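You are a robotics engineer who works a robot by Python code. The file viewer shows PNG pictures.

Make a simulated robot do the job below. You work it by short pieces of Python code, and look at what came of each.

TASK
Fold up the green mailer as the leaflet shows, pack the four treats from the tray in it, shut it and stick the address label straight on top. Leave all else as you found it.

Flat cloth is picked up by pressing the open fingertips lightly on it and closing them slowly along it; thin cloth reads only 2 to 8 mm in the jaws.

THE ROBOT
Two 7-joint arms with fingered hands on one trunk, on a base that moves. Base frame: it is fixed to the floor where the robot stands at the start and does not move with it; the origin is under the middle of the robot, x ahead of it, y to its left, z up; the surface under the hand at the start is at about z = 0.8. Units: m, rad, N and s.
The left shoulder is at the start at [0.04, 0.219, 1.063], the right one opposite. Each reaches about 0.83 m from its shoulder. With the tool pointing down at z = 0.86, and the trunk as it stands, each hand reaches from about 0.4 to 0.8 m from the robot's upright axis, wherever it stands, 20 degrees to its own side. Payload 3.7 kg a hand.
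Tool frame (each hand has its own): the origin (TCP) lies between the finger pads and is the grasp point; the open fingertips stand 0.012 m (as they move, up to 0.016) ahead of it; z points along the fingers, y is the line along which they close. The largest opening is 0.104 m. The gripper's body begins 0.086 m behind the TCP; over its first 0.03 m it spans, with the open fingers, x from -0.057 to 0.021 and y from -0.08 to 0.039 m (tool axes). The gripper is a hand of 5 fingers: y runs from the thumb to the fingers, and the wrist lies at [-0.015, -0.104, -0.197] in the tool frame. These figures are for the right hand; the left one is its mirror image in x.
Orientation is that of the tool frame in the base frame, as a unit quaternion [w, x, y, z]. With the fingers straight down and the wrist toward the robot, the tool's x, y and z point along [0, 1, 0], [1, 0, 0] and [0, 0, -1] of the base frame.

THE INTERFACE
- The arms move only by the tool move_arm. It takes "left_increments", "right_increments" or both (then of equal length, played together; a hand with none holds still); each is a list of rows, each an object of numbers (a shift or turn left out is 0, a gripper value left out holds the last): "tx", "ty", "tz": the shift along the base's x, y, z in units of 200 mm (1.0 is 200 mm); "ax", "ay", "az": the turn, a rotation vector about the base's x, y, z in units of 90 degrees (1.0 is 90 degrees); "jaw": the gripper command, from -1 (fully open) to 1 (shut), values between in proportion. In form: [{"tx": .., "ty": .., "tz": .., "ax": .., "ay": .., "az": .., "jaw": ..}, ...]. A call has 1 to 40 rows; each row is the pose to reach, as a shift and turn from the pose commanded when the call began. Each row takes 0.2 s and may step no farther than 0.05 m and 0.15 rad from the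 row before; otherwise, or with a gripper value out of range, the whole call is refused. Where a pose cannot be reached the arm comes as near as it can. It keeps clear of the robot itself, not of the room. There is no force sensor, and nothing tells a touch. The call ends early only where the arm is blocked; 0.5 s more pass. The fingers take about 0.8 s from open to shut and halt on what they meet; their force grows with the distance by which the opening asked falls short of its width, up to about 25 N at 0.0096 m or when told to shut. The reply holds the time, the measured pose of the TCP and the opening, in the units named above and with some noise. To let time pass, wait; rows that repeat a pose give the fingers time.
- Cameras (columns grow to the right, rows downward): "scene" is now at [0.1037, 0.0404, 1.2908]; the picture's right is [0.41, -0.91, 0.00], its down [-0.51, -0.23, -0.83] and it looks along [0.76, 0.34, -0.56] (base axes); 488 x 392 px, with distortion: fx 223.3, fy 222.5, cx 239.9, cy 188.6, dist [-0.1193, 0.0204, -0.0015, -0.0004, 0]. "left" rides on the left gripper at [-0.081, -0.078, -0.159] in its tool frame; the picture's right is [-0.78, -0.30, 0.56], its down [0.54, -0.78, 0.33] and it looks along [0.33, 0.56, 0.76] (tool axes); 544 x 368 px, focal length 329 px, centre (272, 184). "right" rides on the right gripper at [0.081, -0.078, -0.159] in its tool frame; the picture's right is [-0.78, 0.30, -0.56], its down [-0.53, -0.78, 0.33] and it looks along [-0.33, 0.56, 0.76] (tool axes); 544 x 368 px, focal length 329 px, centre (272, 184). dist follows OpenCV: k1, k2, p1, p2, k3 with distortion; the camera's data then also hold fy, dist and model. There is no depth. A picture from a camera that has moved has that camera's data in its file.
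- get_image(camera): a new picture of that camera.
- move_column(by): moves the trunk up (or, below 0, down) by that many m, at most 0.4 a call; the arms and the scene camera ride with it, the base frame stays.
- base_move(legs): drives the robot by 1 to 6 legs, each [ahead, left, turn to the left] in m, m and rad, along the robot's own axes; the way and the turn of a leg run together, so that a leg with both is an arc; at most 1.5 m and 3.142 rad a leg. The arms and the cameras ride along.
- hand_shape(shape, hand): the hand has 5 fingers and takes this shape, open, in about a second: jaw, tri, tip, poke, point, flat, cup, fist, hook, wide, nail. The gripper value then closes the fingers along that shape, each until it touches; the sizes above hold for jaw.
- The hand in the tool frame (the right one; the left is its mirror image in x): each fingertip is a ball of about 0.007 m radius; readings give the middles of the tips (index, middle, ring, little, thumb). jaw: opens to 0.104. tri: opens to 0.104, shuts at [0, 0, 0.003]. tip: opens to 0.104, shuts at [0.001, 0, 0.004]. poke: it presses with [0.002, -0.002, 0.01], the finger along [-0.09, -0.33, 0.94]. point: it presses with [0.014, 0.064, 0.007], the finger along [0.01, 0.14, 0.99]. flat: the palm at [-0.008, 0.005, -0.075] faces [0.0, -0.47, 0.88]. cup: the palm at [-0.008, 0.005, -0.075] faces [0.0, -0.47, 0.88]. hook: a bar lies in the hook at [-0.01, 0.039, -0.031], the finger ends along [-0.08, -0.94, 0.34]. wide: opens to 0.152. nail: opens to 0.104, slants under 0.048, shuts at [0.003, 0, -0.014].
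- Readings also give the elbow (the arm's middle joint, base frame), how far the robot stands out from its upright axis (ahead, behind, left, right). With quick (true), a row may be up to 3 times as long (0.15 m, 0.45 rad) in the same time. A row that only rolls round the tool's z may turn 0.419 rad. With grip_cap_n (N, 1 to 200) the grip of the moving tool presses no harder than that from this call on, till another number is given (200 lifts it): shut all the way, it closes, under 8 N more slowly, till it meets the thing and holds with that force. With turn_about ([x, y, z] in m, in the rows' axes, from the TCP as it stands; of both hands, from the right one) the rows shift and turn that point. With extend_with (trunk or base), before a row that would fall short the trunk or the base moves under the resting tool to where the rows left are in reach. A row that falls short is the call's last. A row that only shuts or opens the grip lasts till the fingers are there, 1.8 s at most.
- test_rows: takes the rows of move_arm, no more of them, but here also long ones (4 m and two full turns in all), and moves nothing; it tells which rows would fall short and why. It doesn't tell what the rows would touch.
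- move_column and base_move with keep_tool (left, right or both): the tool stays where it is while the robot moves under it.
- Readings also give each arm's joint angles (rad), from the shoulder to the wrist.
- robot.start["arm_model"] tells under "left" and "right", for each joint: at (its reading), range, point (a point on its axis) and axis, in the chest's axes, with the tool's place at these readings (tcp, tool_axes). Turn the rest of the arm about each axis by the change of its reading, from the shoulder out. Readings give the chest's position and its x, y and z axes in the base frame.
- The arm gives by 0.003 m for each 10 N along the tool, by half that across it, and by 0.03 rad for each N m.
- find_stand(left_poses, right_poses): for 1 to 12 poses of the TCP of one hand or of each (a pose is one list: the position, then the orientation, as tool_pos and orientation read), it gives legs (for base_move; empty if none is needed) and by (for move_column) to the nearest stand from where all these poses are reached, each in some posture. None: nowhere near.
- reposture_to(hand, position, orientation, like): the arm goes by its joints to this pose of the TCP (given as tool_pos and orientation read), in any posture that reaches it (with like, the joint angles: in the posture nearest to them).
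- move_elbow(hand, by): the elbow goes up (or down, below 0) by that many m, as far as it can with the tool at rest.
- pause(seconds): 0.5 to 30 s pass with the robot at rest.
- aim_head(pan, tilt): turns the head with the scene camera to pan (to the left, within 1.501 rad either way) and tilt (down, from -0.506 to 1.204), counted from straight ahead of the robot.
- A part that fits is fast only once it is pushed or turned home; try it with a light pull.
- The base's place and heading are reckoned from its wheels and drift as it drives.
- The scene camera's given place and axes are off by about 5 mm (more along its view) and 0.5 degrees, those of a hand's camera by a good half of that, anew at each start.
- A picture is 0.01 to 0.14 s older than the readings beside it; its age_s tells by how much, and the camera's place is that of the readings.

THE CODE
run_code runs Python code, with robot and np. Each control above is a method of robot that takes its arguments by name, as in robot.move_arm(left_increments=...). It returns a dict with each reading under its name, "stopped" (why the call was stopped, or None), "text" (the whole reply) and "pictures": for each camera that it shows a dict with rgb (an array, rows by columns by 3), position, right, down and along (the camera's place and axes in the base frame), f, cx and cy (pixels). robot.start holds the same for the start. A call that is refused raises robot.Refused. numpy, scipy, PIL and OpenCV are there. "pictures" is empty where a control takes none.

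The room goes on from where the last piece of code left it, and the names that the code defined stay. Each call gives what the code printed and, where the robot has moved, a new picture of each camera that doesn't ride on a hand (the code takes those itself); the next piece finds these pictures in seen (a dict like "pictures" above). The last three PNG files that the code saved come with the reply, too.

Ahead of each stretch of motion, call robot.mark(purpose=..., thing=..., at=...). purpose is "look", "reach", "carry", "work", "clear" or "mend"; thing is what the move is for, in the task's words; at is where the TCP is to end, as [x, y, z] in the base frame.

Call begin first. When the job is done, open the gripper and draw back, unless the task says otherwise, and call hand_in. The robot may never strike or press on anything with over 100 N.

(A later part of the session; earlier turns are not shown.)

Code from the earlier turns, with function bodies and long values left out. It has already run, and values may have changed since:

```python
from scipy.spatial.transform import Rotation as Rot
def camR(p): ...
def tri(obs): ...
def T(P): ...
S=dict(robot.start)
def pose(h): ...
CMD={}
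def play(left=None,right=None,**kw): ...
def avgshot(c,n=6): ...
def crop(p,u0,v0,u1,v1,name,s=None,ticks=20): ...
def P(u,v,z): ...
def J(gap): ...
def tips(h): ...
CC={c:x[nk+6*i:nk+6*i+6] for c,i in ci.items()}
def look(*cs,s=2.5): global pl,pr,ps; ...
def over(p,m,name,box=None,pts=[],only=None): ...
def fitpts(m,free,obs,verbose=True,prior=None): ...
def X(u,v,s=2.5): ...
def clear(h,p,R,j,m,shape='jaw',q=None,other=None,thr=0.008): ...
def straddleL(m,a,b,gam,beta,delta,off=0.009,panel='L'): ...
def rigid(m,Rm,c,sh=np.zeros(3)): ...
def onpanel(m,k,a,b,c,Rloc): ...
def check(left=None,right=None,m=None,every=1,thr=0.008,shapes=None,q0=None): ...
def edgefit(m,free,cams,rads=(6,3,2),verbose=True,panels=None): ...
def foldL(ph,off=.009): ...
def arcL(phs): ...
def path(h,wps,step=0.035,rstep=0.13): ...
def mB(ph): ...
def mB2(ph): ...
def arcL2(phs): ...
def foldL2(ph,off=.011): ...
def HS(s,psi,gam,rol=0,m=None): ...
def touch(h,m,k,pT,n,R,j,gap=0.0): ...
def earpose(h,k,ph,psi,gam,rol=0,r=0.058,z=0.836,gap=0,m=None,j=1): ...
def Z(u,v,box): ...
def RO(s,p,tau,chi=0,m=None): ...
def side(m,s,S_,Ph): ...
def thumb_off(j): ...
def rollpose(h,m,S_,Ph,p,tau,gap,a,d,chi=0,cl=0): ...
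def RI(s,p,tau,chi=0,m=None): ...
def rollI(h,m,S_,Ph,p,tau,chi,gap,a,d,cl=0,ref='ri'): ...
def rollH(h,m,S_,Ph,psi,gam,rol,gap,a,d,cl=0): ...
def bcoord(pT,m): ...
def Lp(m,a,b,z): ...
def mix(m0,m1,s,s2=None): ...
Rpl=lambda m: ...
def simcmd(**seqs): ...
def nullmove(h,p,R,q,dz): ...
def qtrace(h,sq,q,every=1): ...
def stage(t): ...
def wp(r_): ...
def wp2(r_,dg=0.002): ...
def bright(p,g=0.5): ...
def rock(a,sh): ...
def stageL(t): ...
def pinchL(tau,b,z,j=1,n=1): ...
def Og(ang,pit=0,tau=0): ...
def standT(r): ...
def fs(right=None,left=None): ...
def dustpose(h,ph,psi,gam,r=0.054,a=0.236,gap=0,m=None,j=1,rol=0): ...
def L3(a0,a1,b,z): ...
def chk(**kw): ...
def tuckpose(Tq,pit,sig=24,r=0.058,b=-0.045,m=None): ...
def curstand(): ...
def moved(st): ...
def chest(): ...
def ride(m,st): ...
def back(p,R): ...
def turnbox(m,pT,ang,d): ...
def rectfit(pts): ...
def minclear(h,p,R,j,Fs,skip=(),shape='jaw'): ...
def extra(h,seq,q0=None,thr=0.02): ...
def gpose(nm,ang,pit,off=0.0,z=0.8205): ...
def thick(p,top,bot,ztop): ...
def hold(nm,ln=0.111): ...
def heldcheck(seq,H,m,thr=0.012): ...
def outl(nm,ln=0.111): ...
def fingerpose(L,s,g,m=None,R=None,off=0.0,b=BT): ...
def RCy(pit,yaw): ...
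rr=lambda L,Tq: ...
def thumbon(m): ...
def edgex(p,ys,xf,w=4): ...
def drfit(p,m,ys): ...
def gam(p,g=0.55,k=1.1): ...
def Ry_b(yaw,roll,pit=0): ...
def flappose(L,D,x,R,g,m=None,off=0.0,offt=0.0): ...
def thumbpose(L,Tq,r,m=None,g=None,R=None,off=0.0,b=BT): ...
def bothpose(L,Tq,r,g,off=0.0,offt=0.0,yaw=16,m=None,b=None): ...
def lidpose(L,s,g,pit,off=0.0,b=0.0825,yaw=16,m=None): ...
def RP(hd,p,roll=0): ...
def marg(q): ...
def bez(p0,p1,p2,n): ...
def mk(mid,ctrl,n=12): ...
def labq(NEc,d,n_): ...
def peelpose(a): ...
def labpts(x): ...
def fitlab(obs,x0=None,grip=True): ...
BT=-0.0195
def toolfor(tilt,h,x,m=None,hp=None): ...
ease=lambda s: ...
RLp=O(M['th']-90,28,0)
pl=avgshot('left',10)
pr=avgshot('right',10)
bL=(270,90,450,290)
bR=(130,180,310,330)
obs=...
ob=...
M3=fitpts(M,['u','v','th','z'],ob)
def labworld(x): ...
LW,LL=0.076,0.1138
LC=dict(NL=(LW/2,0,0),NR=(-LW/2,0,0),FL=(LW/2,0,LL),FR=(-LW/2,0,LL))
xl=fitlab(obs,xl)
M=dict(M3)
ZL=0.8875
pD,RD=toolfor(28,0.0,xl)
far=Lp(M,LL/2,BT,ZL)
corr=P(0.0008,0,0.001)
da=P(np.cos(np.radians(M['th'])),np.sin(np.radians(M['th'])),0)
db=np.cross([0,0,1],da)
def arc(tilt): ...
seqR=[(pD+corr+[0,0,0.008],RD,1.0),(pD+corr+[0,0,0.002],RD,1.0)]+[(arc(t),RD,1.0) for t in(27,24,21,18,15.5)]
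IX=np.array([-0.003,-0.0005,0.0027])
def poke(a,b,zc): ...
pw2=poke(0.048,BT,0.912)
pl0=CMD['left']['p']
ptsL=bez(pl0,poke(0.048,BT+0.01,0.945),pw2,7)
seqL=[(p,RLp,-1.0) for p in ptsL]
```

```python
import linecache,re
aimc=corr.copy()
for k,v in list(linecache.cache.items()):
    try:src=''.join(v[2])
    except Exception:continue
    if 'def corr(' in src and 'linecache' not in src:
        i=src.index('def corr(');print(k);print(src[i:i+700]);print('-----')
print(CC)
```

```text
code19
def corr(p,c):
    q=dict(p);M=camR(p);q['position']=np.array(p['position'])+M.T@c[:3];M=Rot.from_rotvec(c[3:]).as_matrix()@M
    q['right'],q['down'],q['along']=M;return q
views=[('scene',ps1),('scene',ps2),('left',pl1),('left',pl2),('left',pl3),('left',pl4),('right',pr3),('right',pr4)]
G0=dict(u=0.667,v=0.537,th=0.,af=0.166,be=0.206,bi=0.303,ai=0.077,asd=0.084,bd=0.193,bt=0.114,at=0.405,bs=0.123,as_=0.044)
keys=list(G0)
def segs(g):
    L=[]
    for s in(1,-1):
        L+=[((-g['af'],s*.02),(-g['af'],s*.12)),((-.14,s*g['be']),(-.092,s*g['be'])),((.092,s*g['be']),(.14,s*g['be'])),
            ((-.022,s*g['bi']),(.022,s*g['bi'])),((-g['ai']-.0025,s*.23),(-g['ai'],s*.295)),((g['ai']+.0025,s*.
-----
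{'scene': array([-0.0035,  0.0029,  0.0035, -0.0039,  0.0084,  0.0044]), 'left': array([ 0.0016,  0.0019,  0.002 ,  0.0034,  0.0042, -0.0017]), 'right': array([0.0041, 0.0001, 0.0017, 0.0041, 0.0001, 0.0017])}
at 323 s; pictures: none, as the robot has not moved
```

```python
def corr(p,c):
    q=dict(p);M=camR(p);q['position']=np.array(p['position'])+M.T@c[:3];M=Rot.from_rotvec(c[3:]).as_matrix()@M
    q['right'],q['down'],q['along']=M;return q
look('scene','right','left');print(S['right_fingertips']);print(np.round(bcoord(tips('left')[0],M),4),np.round(bcoord(tips('right')[4],M),4))
```

```text
[[0.0056, 0.0049, 0.0026], [-0.0114, 0.0045, 0.0048], [-0.0275, 0.0041, -0.0003], [-0.043, 0.0034, -0.0115], [0.0007, -0.0055, 0.0023]]
[ 0.0478 -0.0187  0.9116] [-0.0415 -0.0169  0.9054]
at 323 s; pictures: scene.png, right.png, left.png
```

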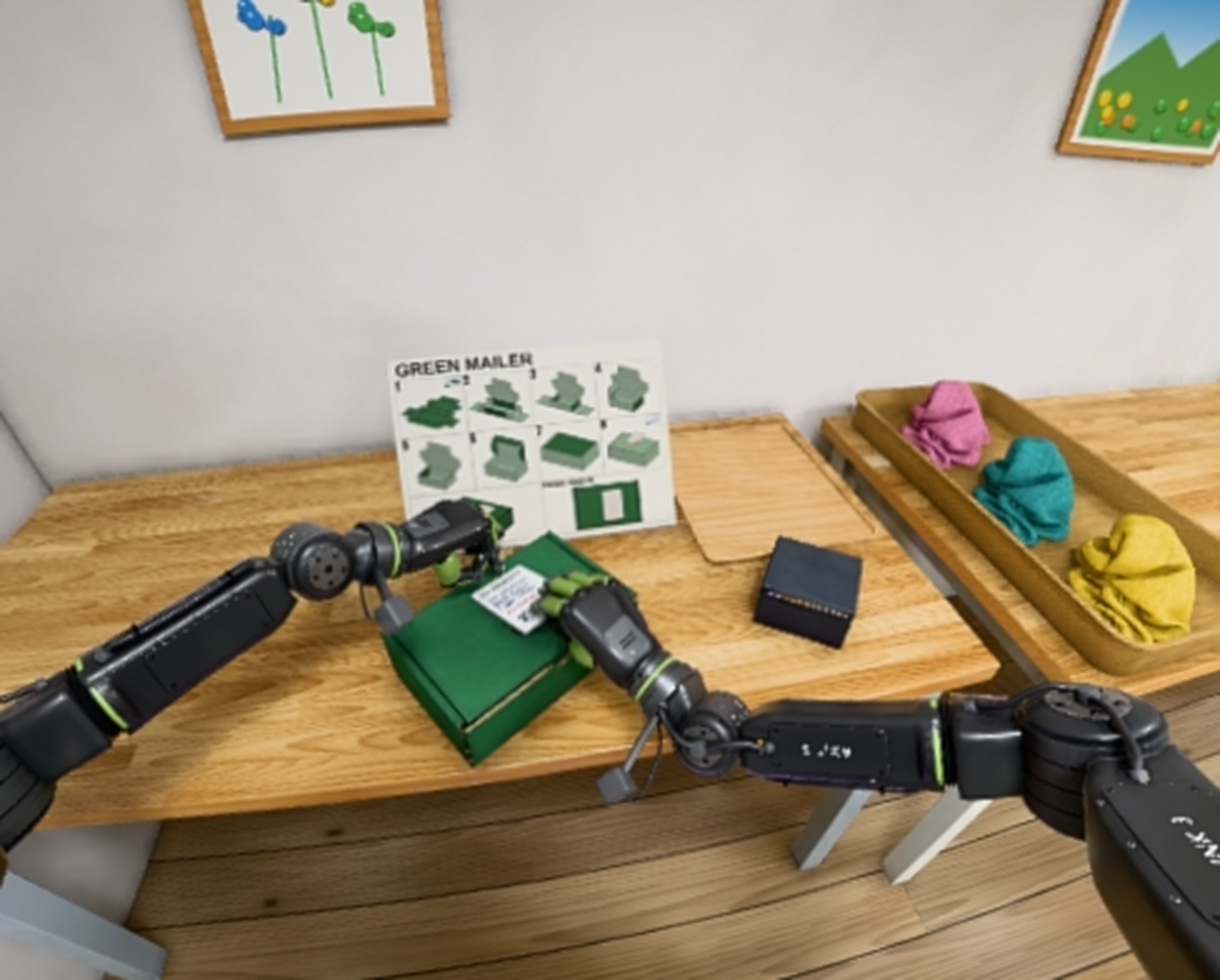

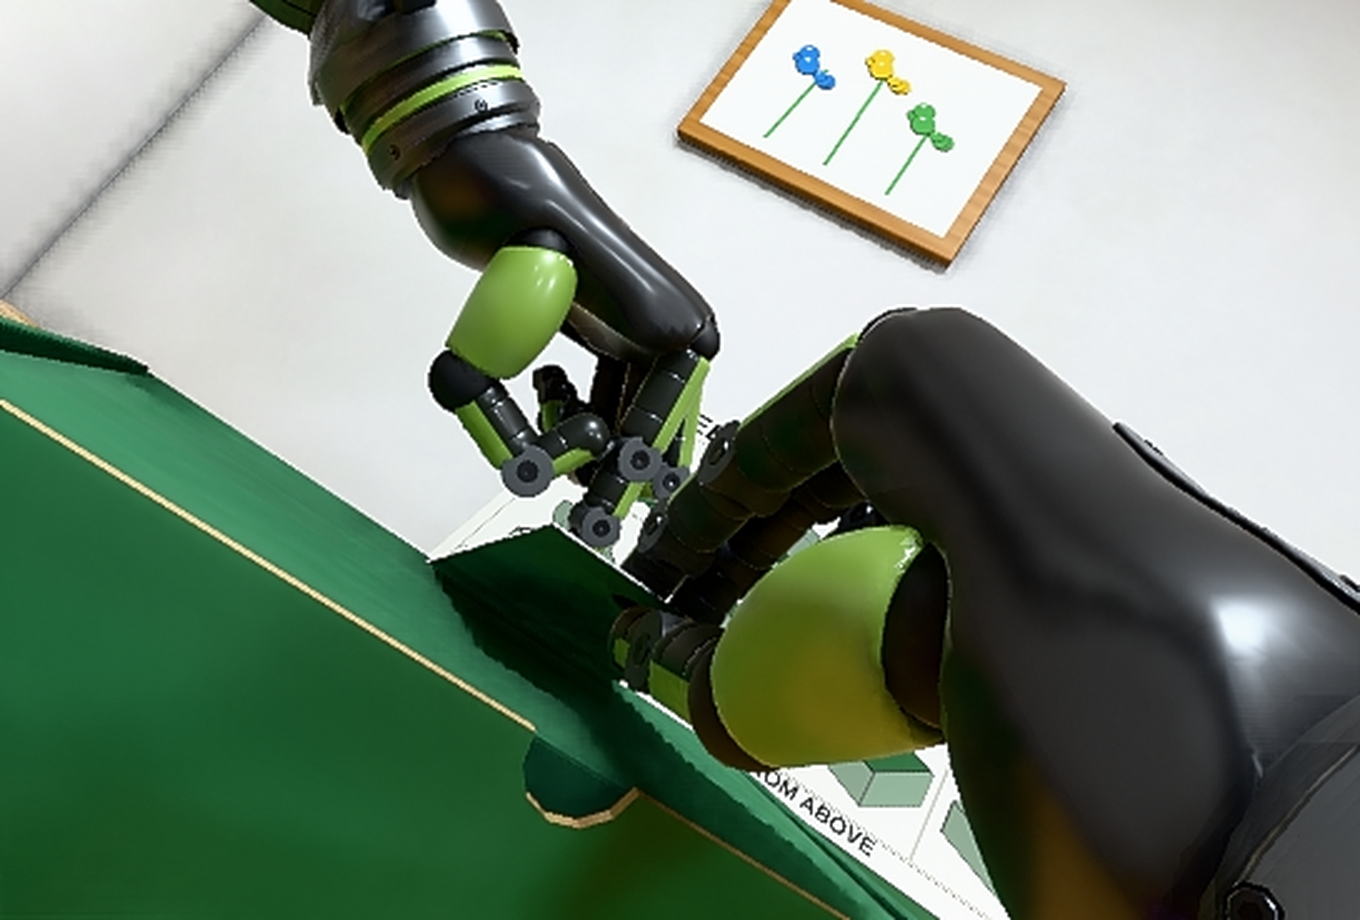

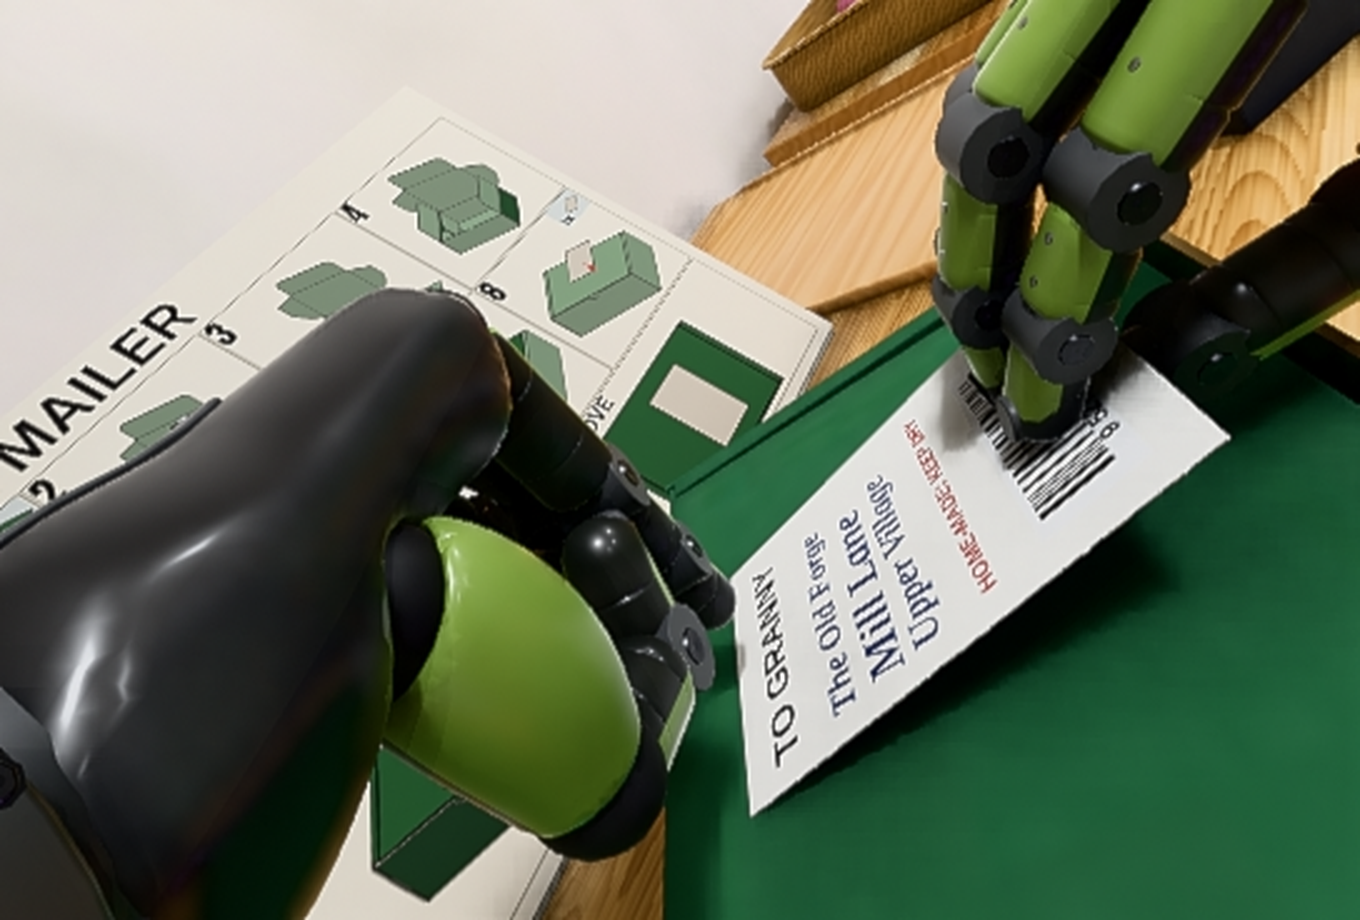

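```python
obs=[(pr,'NL',*X(553,523)),(pr,'FL',*X(433,562)),(pr,'NLNR',*X(668,599)),
(pl,'NL',*X(1231,436)),(pl,'FL',*X(752,816)),(pl,'FR',*X(731,580)),(pl,'FRNR',*X(960,350)),(pl,'NLNR',*X(1125,347))]
xl2=fitlab(obs,xl)
print({k:np.round(bcoord(v,M),4).tolist() for k,v in labworld(xl2).items()})
over(pl,M,'a',only=['L','F','Sl','Sr']);over(gam(pr,0.7,1),M,'b',only=['L','F','Sl','Sr'])
```

```text
t [-0.002  -0.0025 -0.0124] rot deg [-10.9   0.4   3.8] res [ 0.1 -0.3 -2.4 -0.  -1.5 -0.7 -0.1 -0.8 -0.2  0.4 -0.9  0.5 -1.2 -0.6]
   NL [0.5418 0.1244 0.9145]
   NR [0.5851 0.062  0.9147]
   FL [0.6323 0.1871 0.8857]
   FR [0.6756 0.1247 0.8859]
{'NL': [-0.0534, 0.0189, 0.9145], 'NR': [-0.0535, -0.0571, 0.9147], 'FL': [0.0567, 0.0186, 0.8857], 'FR': [0.0566, -0.0574, 0.8859]}
at 323 s; pictures: a.png, b.png
```

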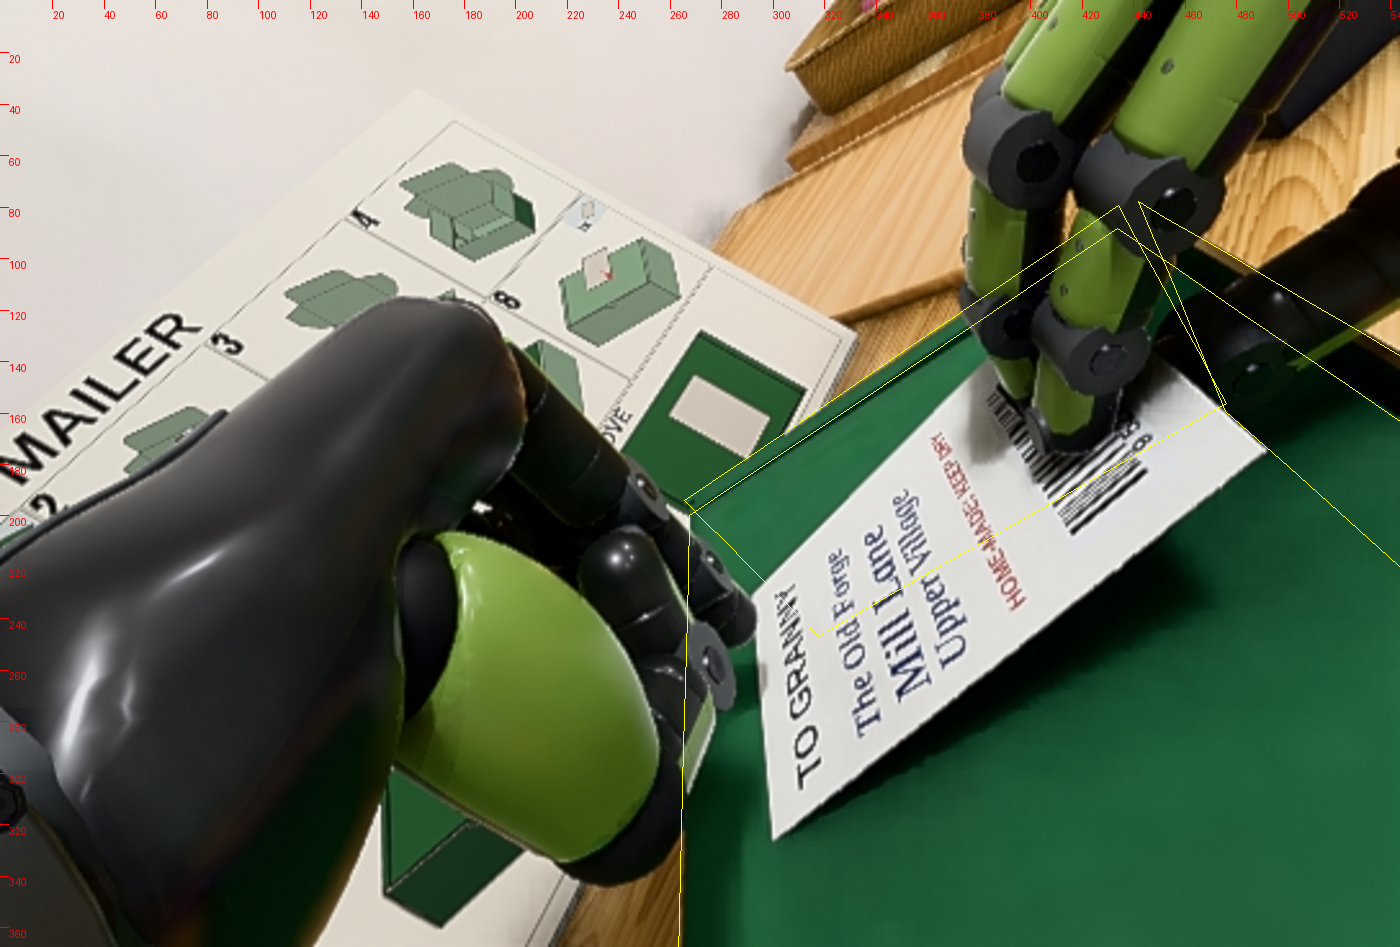

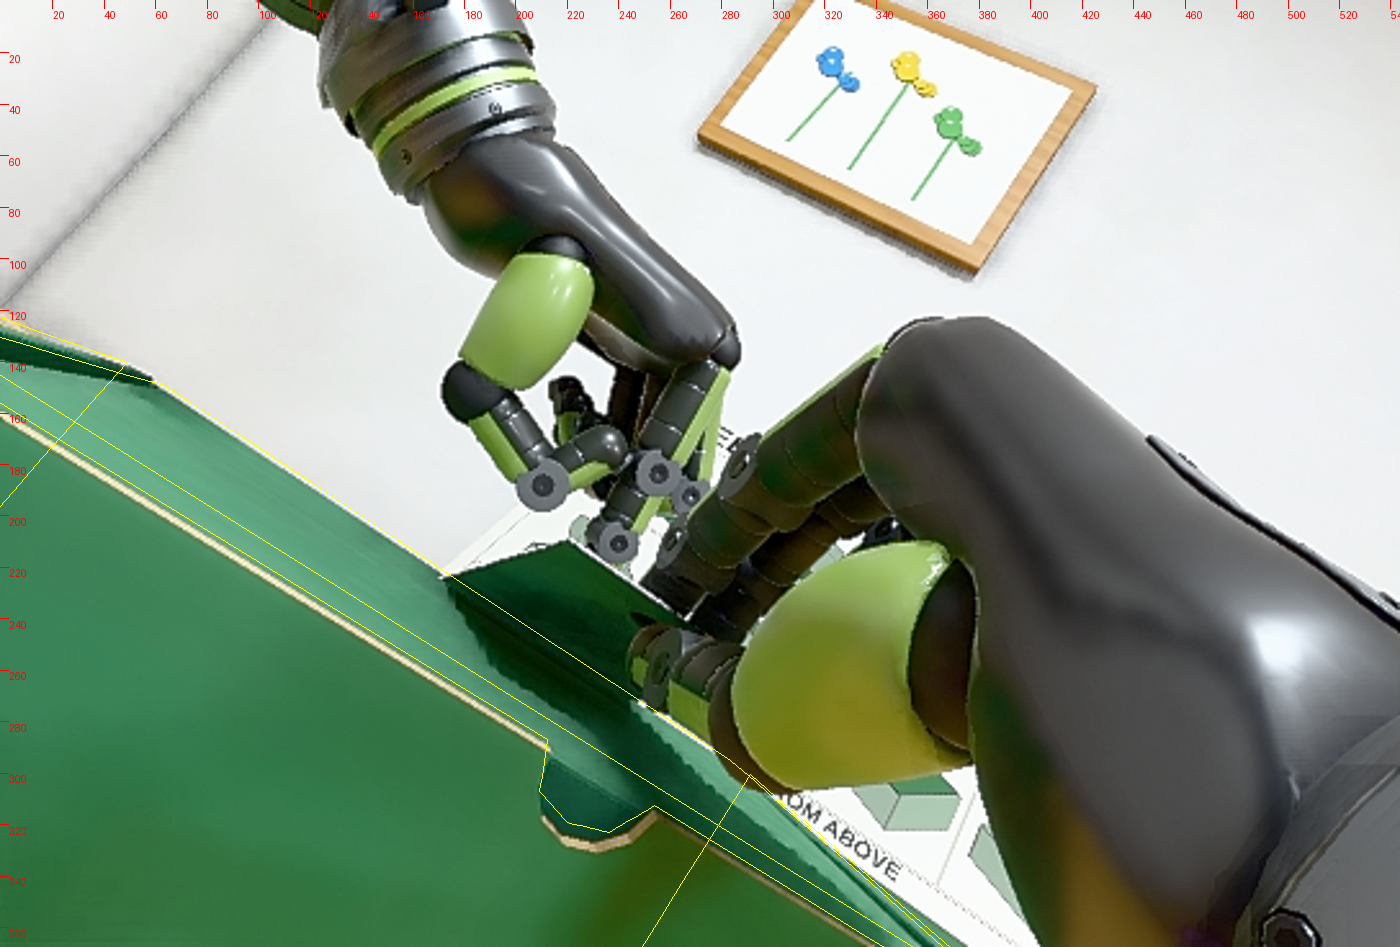

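```python
robot.mark(purpose='work',thing='address label',at=[float(x) for x in poke(0.048,BT,0.894)])
seqL=[(poke(0.048,BT,z),RLp,-1.0) for z in(0.903,0.897,0.894)]
play(left=seqL);print(np.round(bcoord(tips('left')[0],M),4),S['left_fingertips'][0])
look('left','right')
```

```text
left T [0.6499 0.1531 0.8963] err mm [ 1.  -0.2 -0.3] rot [-0.3 -0.2 -0. ] gap 0.0002 q [ 0.8   0.84 -0.96  1.58  1.42 -0.44 -0.37] elb [0.34 0.51 1.04]
    index [0.6473 0.1505 0.8937] thumb [0.6318 0.1681 0.9312] tool [-0.0036, -0.0007, 0.0026] [-0.0063, -0.0034, -0.0415]
[ 0.0481 -0.02    0.8937] [-0.0036, -0.0007, 0.0026]
at 324 s; pictures: scene, left.png, right.png
```

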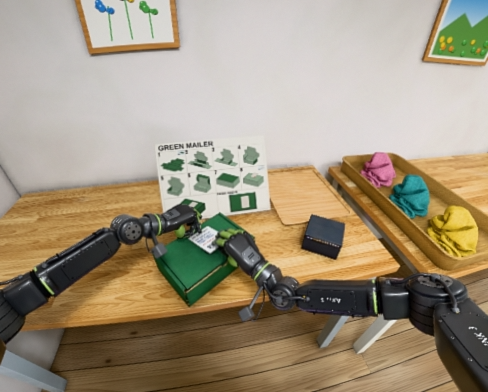

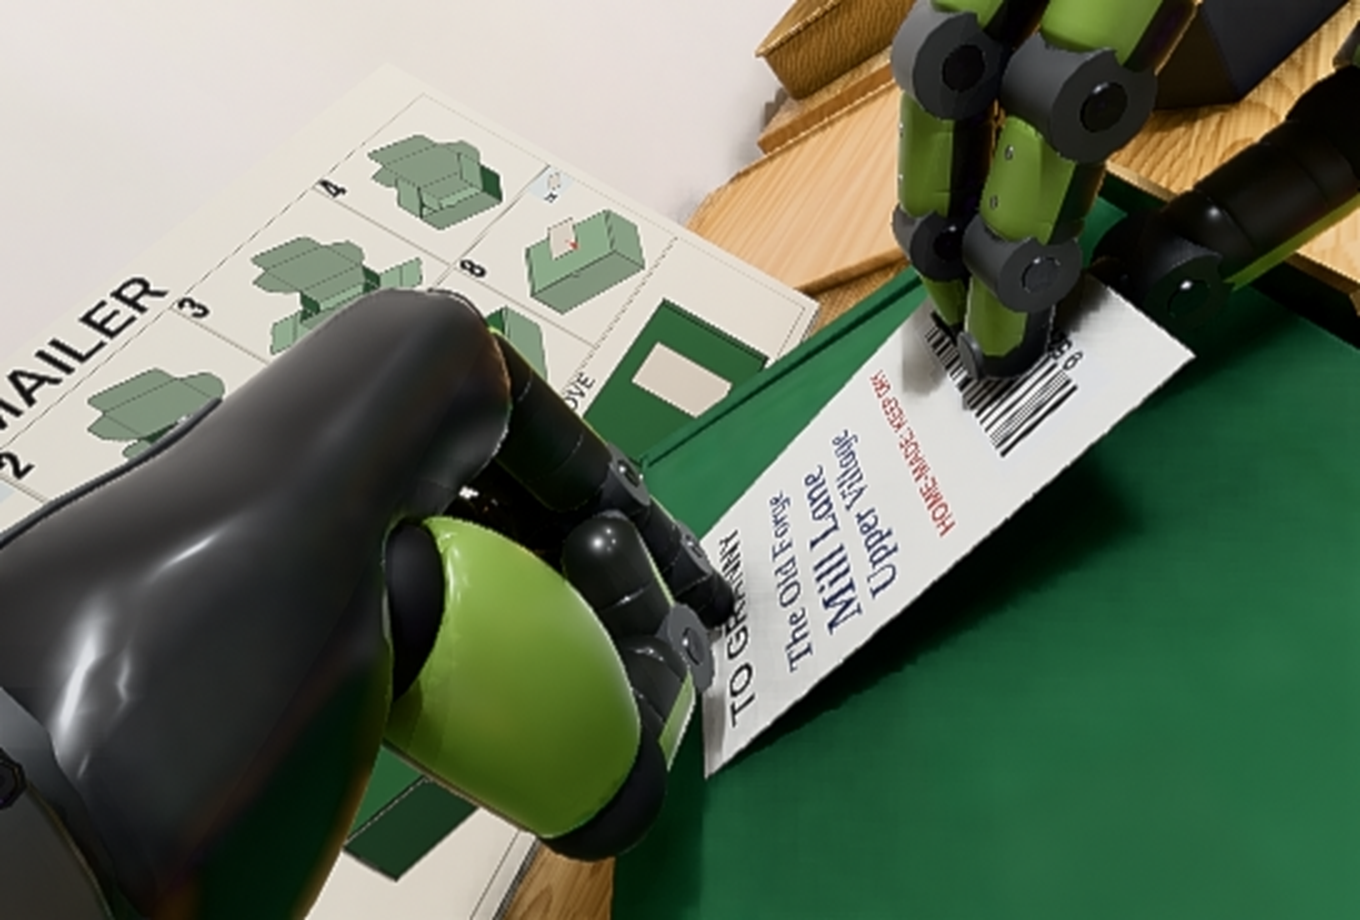

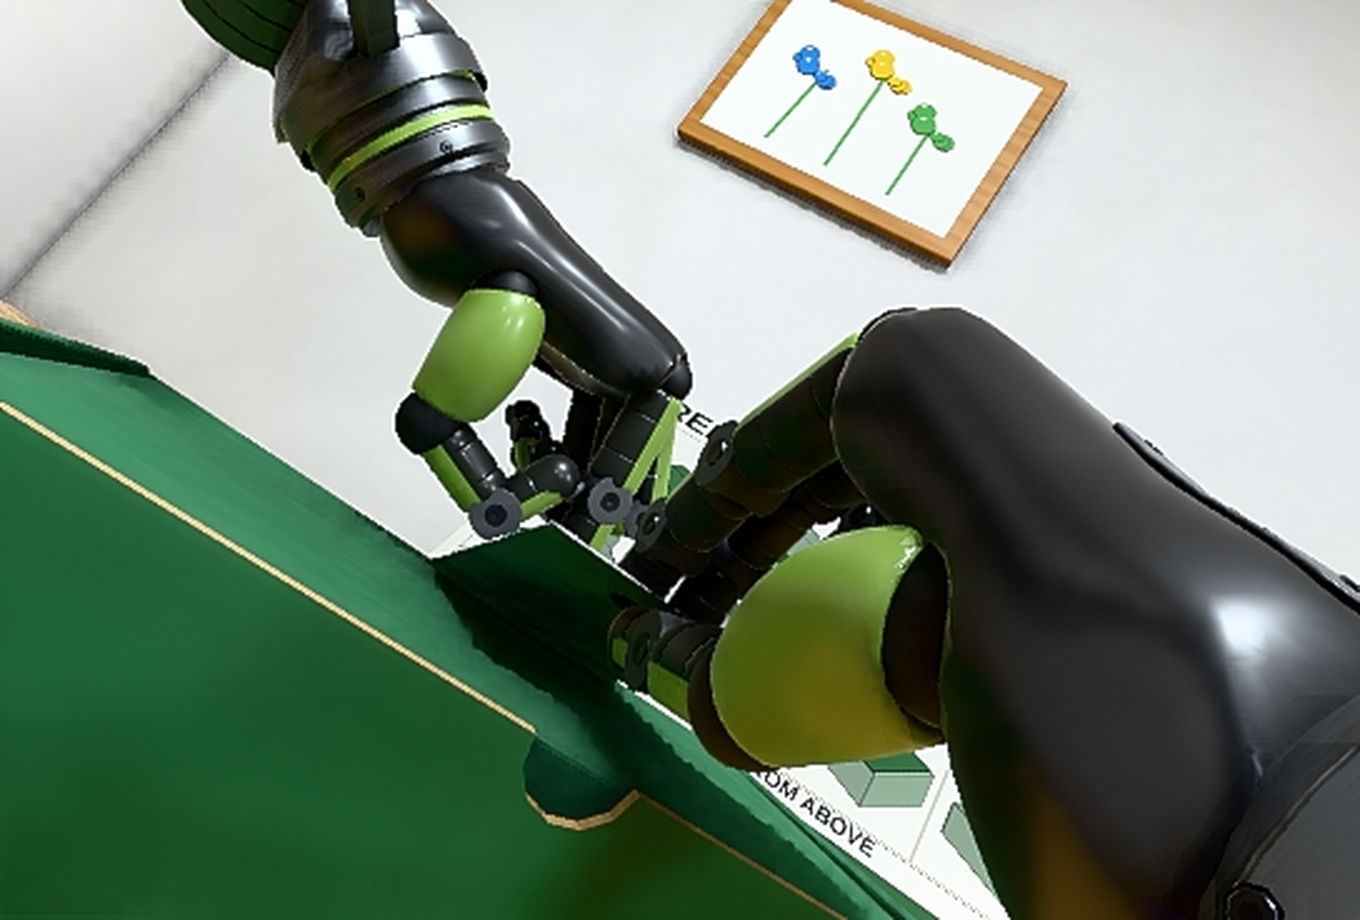

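```python
p0=CMD['right']['p'];up=np.array([0,0,1.])
pe=p0-da*0.075+up*0.022
robot.mark(purpose='clear',thing='address label',at=[float(x) for x in pe])
seqR=[(p0+up*0.001,RD,J(0.008)),(p0+up*0.002,RD,J(0.009)),(p0-da*0.005+up*0.002,RD,J(0.010)),(p0-da*0.012+up*0.002,RD,J(0.010)),(p0-da*0.019+up*0.002,RD,J(0.010)),(p0-da*0.027+up*0.002,RD,J(0.010)),(p0-da*0.045+up*0.008,RD,J(0.012)),(pe,RD,J(0.02))]
seqL=[(poke(0.048,BT,z),RLp,-1.0) for z in(0.894,0.8937,0.8933,0.893,0.8925,0.892,0.8915,0.8915)]
check(right=seqR,m=M,thr=0.006)
play(left=seqL,right=seqR);print(np.round(bcoord(tips('left')[0],M),4),S['left_fingertips'][0])
look('scene','left','right')
```

```text
r 0 [0.574 0.103 0.915]   L:th_ 4 | T:th_ 5
r 1 [0.574 0.103 0.916]   L:th_ 4 | T:th_ 5
r 2 [0.57  0.1   0.916]   L:th_ 4 | T:th_ 4
r 3 [0.564 0.096 0.916]   L:th_ 5 | T:th_ 5
r 4 [0.558 0.092 0.916]   F:th_ 5 | L:th_ 5 | T:th_ 5
r 5 [0.552 0.087 0.916]   L:th_ 6 | T:th_ 6
r 7 [0.512 0.06  0.936]  [ 1.04  0.65 -1.78  1.83 -1.43 -0.73  2.38] 
left T [0.6483 0.1524 0.8931] err mm [-0.7 -0.8 -1. ] rot [-0.4  0.  -0.1] gap 0.0002 q [ 0.79  0.84 -0.96  1.57  1.43 -0.44 -0.38] elb [0.34 0.52 1.03]
    index [0.6477 0.1484 0.8907] thumb [0.6303 0.1676 0.9281] tool [-0.0027, 0.0015, 0.0035] [-0.0063, -0.0034, -0.0415]
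right T [0.512  0.0588 0.9357] err mm [-0.4 -1.1 -0.1] rot [-0.2  0.  -0.2] gap 0.0211 q [ 1.05  0.65 -1.81  1.83 -1.42 -0.75  2.39] elb [ 0.2  -0.32  1.05]
    index [0.5154 0.0699 0.9482] thumb [0.5082 0.0547 0.9179] tool [0.0061, 0.0157, 0.0027] [0.0001, -0.0184, 0.0028]
[ 0.0472 -0.0219  0.8907] [-0.0027, 0.0015, 0.0035]
at 326 s; pictures: scene, scene.png, left.png, right.png
```

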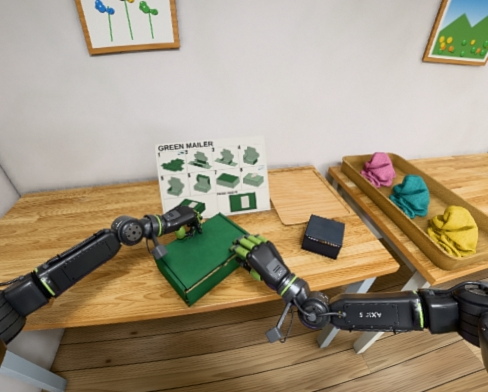

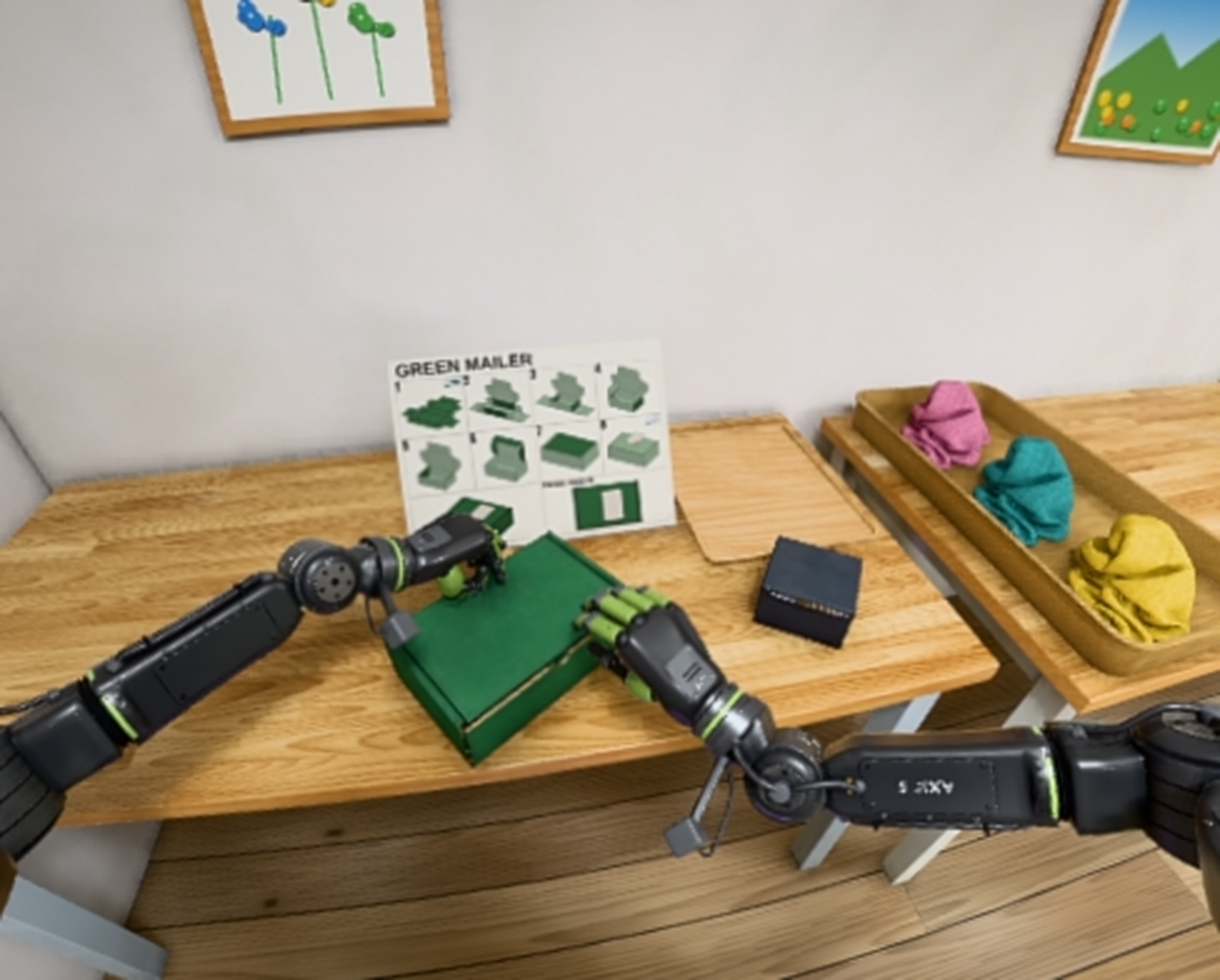

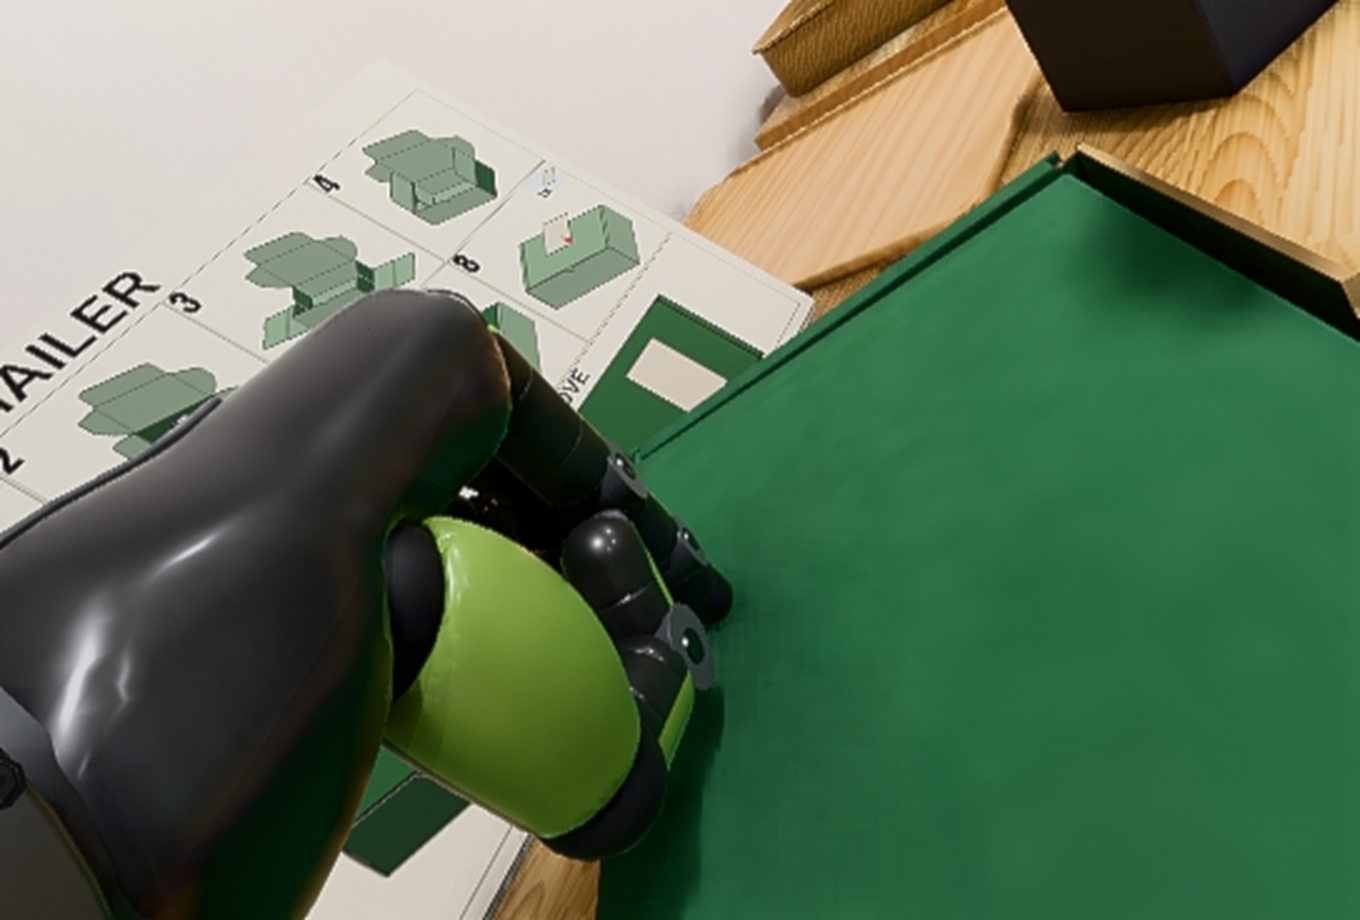

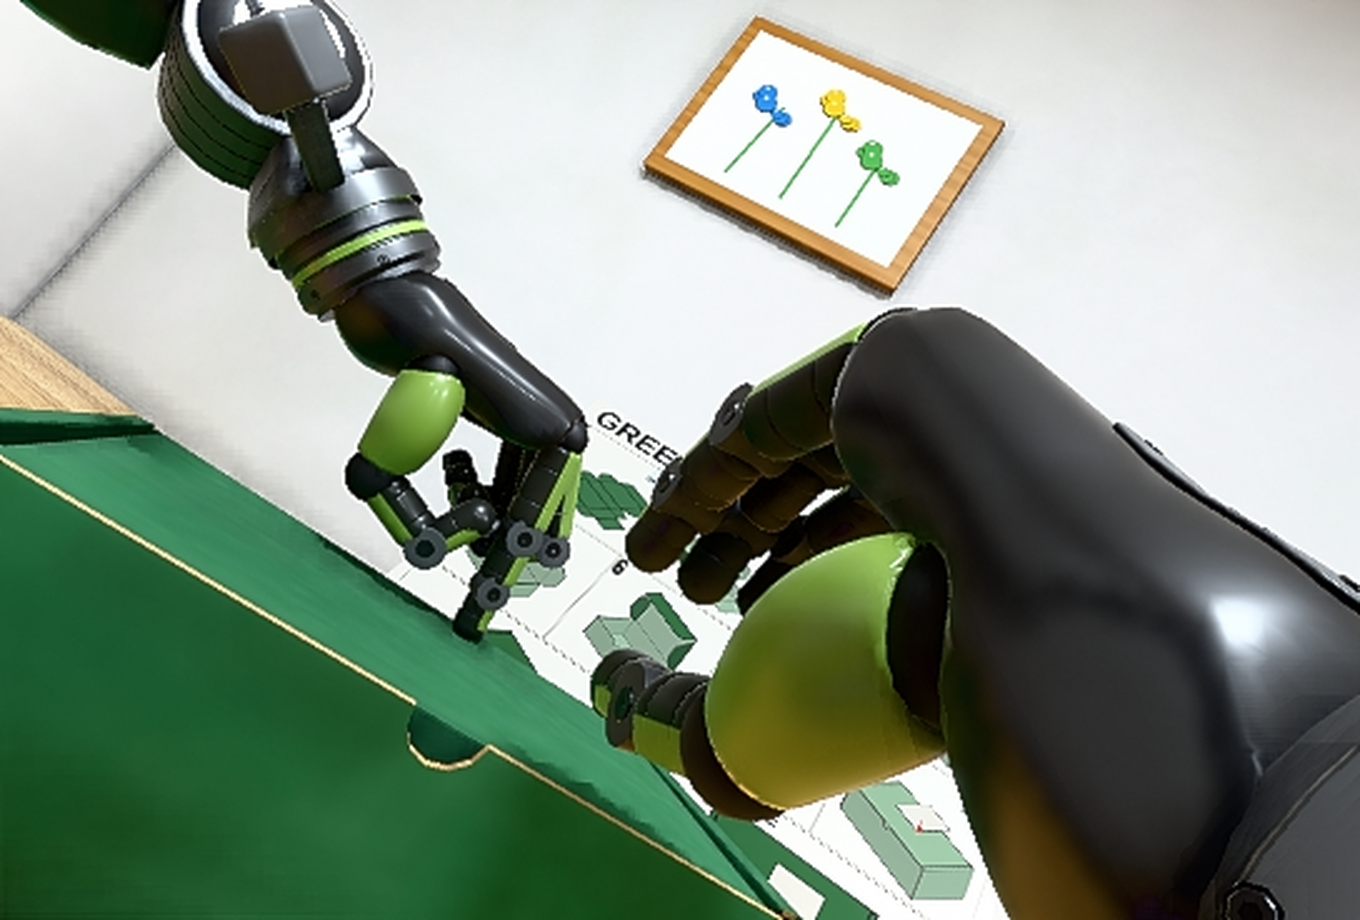

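```python
pl=avgshot('left',12);pr=avgshot('right',12);ps=avgshot('scene',12)
crop(gam(pl,0.6,1.1),230,40,544,368,'a');crop(gam(pr,0.6,1.1),0,150,340,368,'b');crop(gam(ps,0.8,1.0),0,150,488,392,'c')
```

```text
at 326 s; pictures: a.png, b.png, c.png
```

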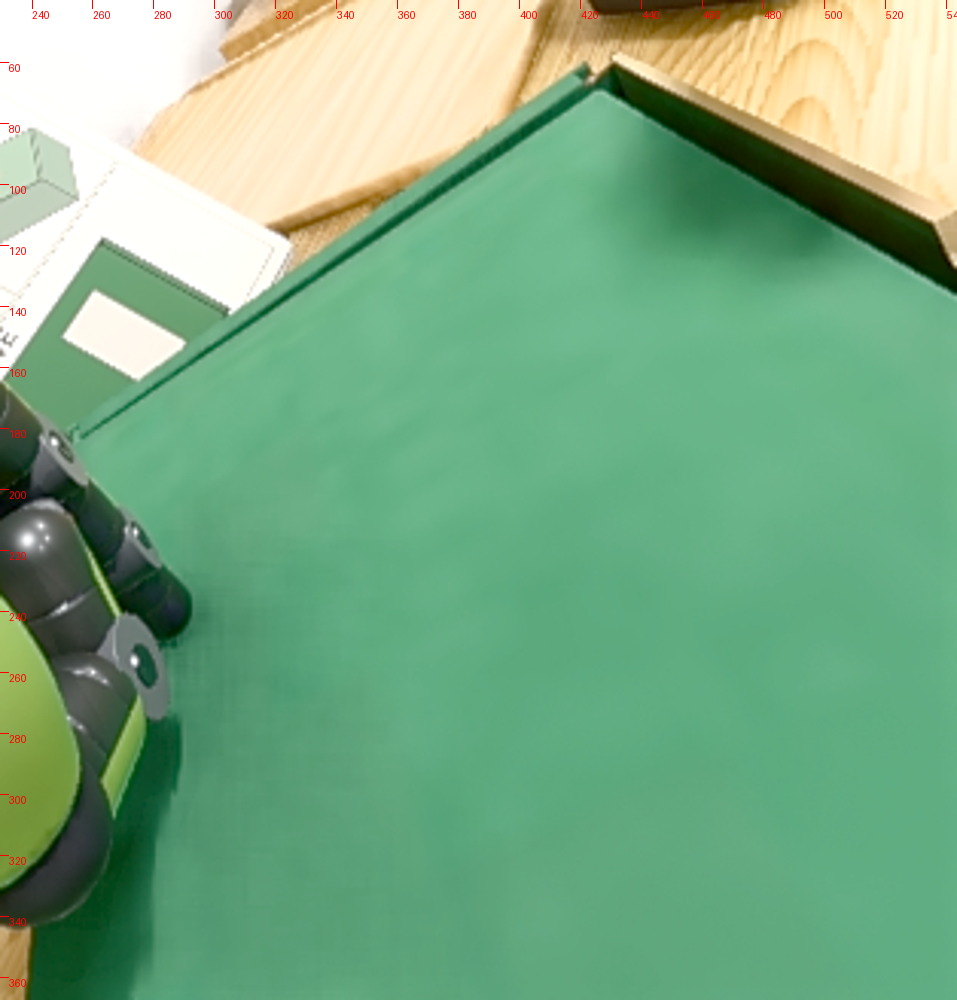

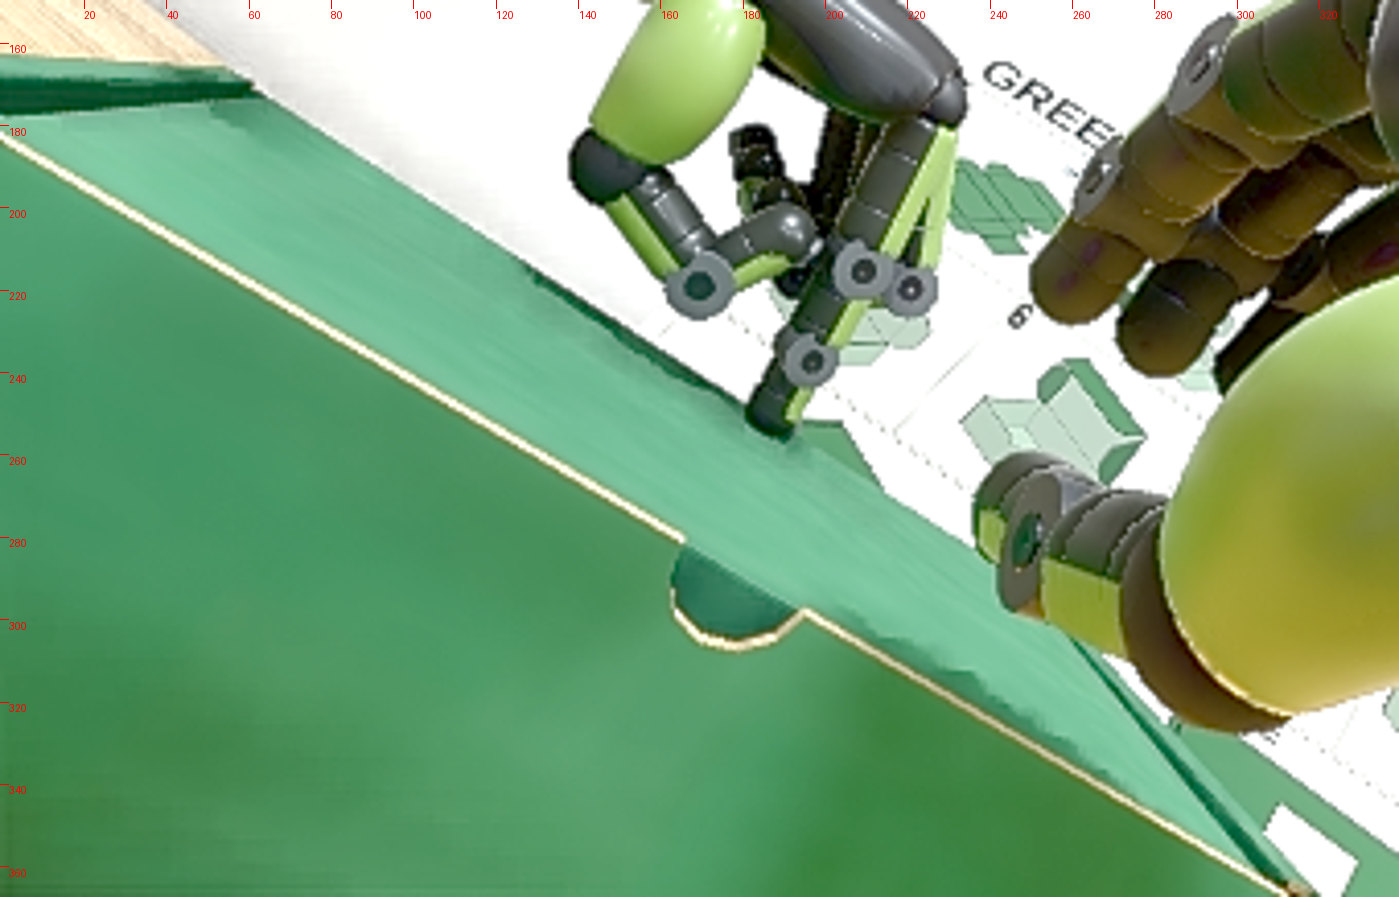

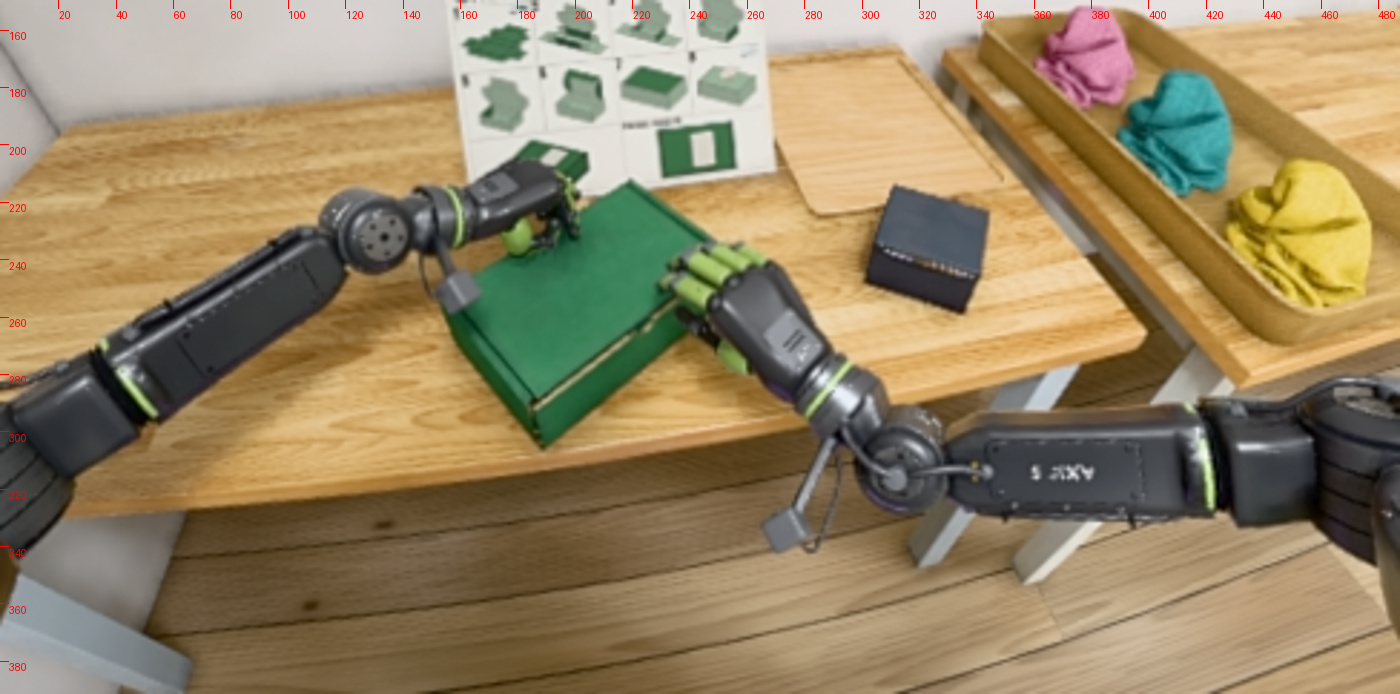

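```python
robot.mark(purpose='clear',thing='address label',at=[float(x) for x in poke(0.048,BT,0.905)])
seqL=[(poke(0.048,BT,z),RLp,-1.0) for z in(0.893,0.895,0.898,0.905)]
play(left=seqL)
pl=avgshot('left',8);pr=avgshot('right',8);ps=avgshot('scene',8)
crop(gam(pl,0.6,1.1),230,40,544,368,'a');crop(gam(pr,0.6,1.1),0,150,340,368,'b')
```

```text
left T [0.6493 0.1518 0.9069] err mm [ 0.4 -1.4 -0.7] rot [-0.3  0.1 -0.1] gap 0.0002 q [ 0.81  0.85 -0.95  1.59  1.4  -0.46 -0.34] elb [0.34 0.52 1.04]
    index [0.6468 0.15   0.9043] thumb [0.6314 0.1669 0.9419] tool [-0.0031, -0.0012, 0.0023] [-0.0063, -0.0034, -0.0415]
at 327 s; pictures: scene, a.png, b.png
```

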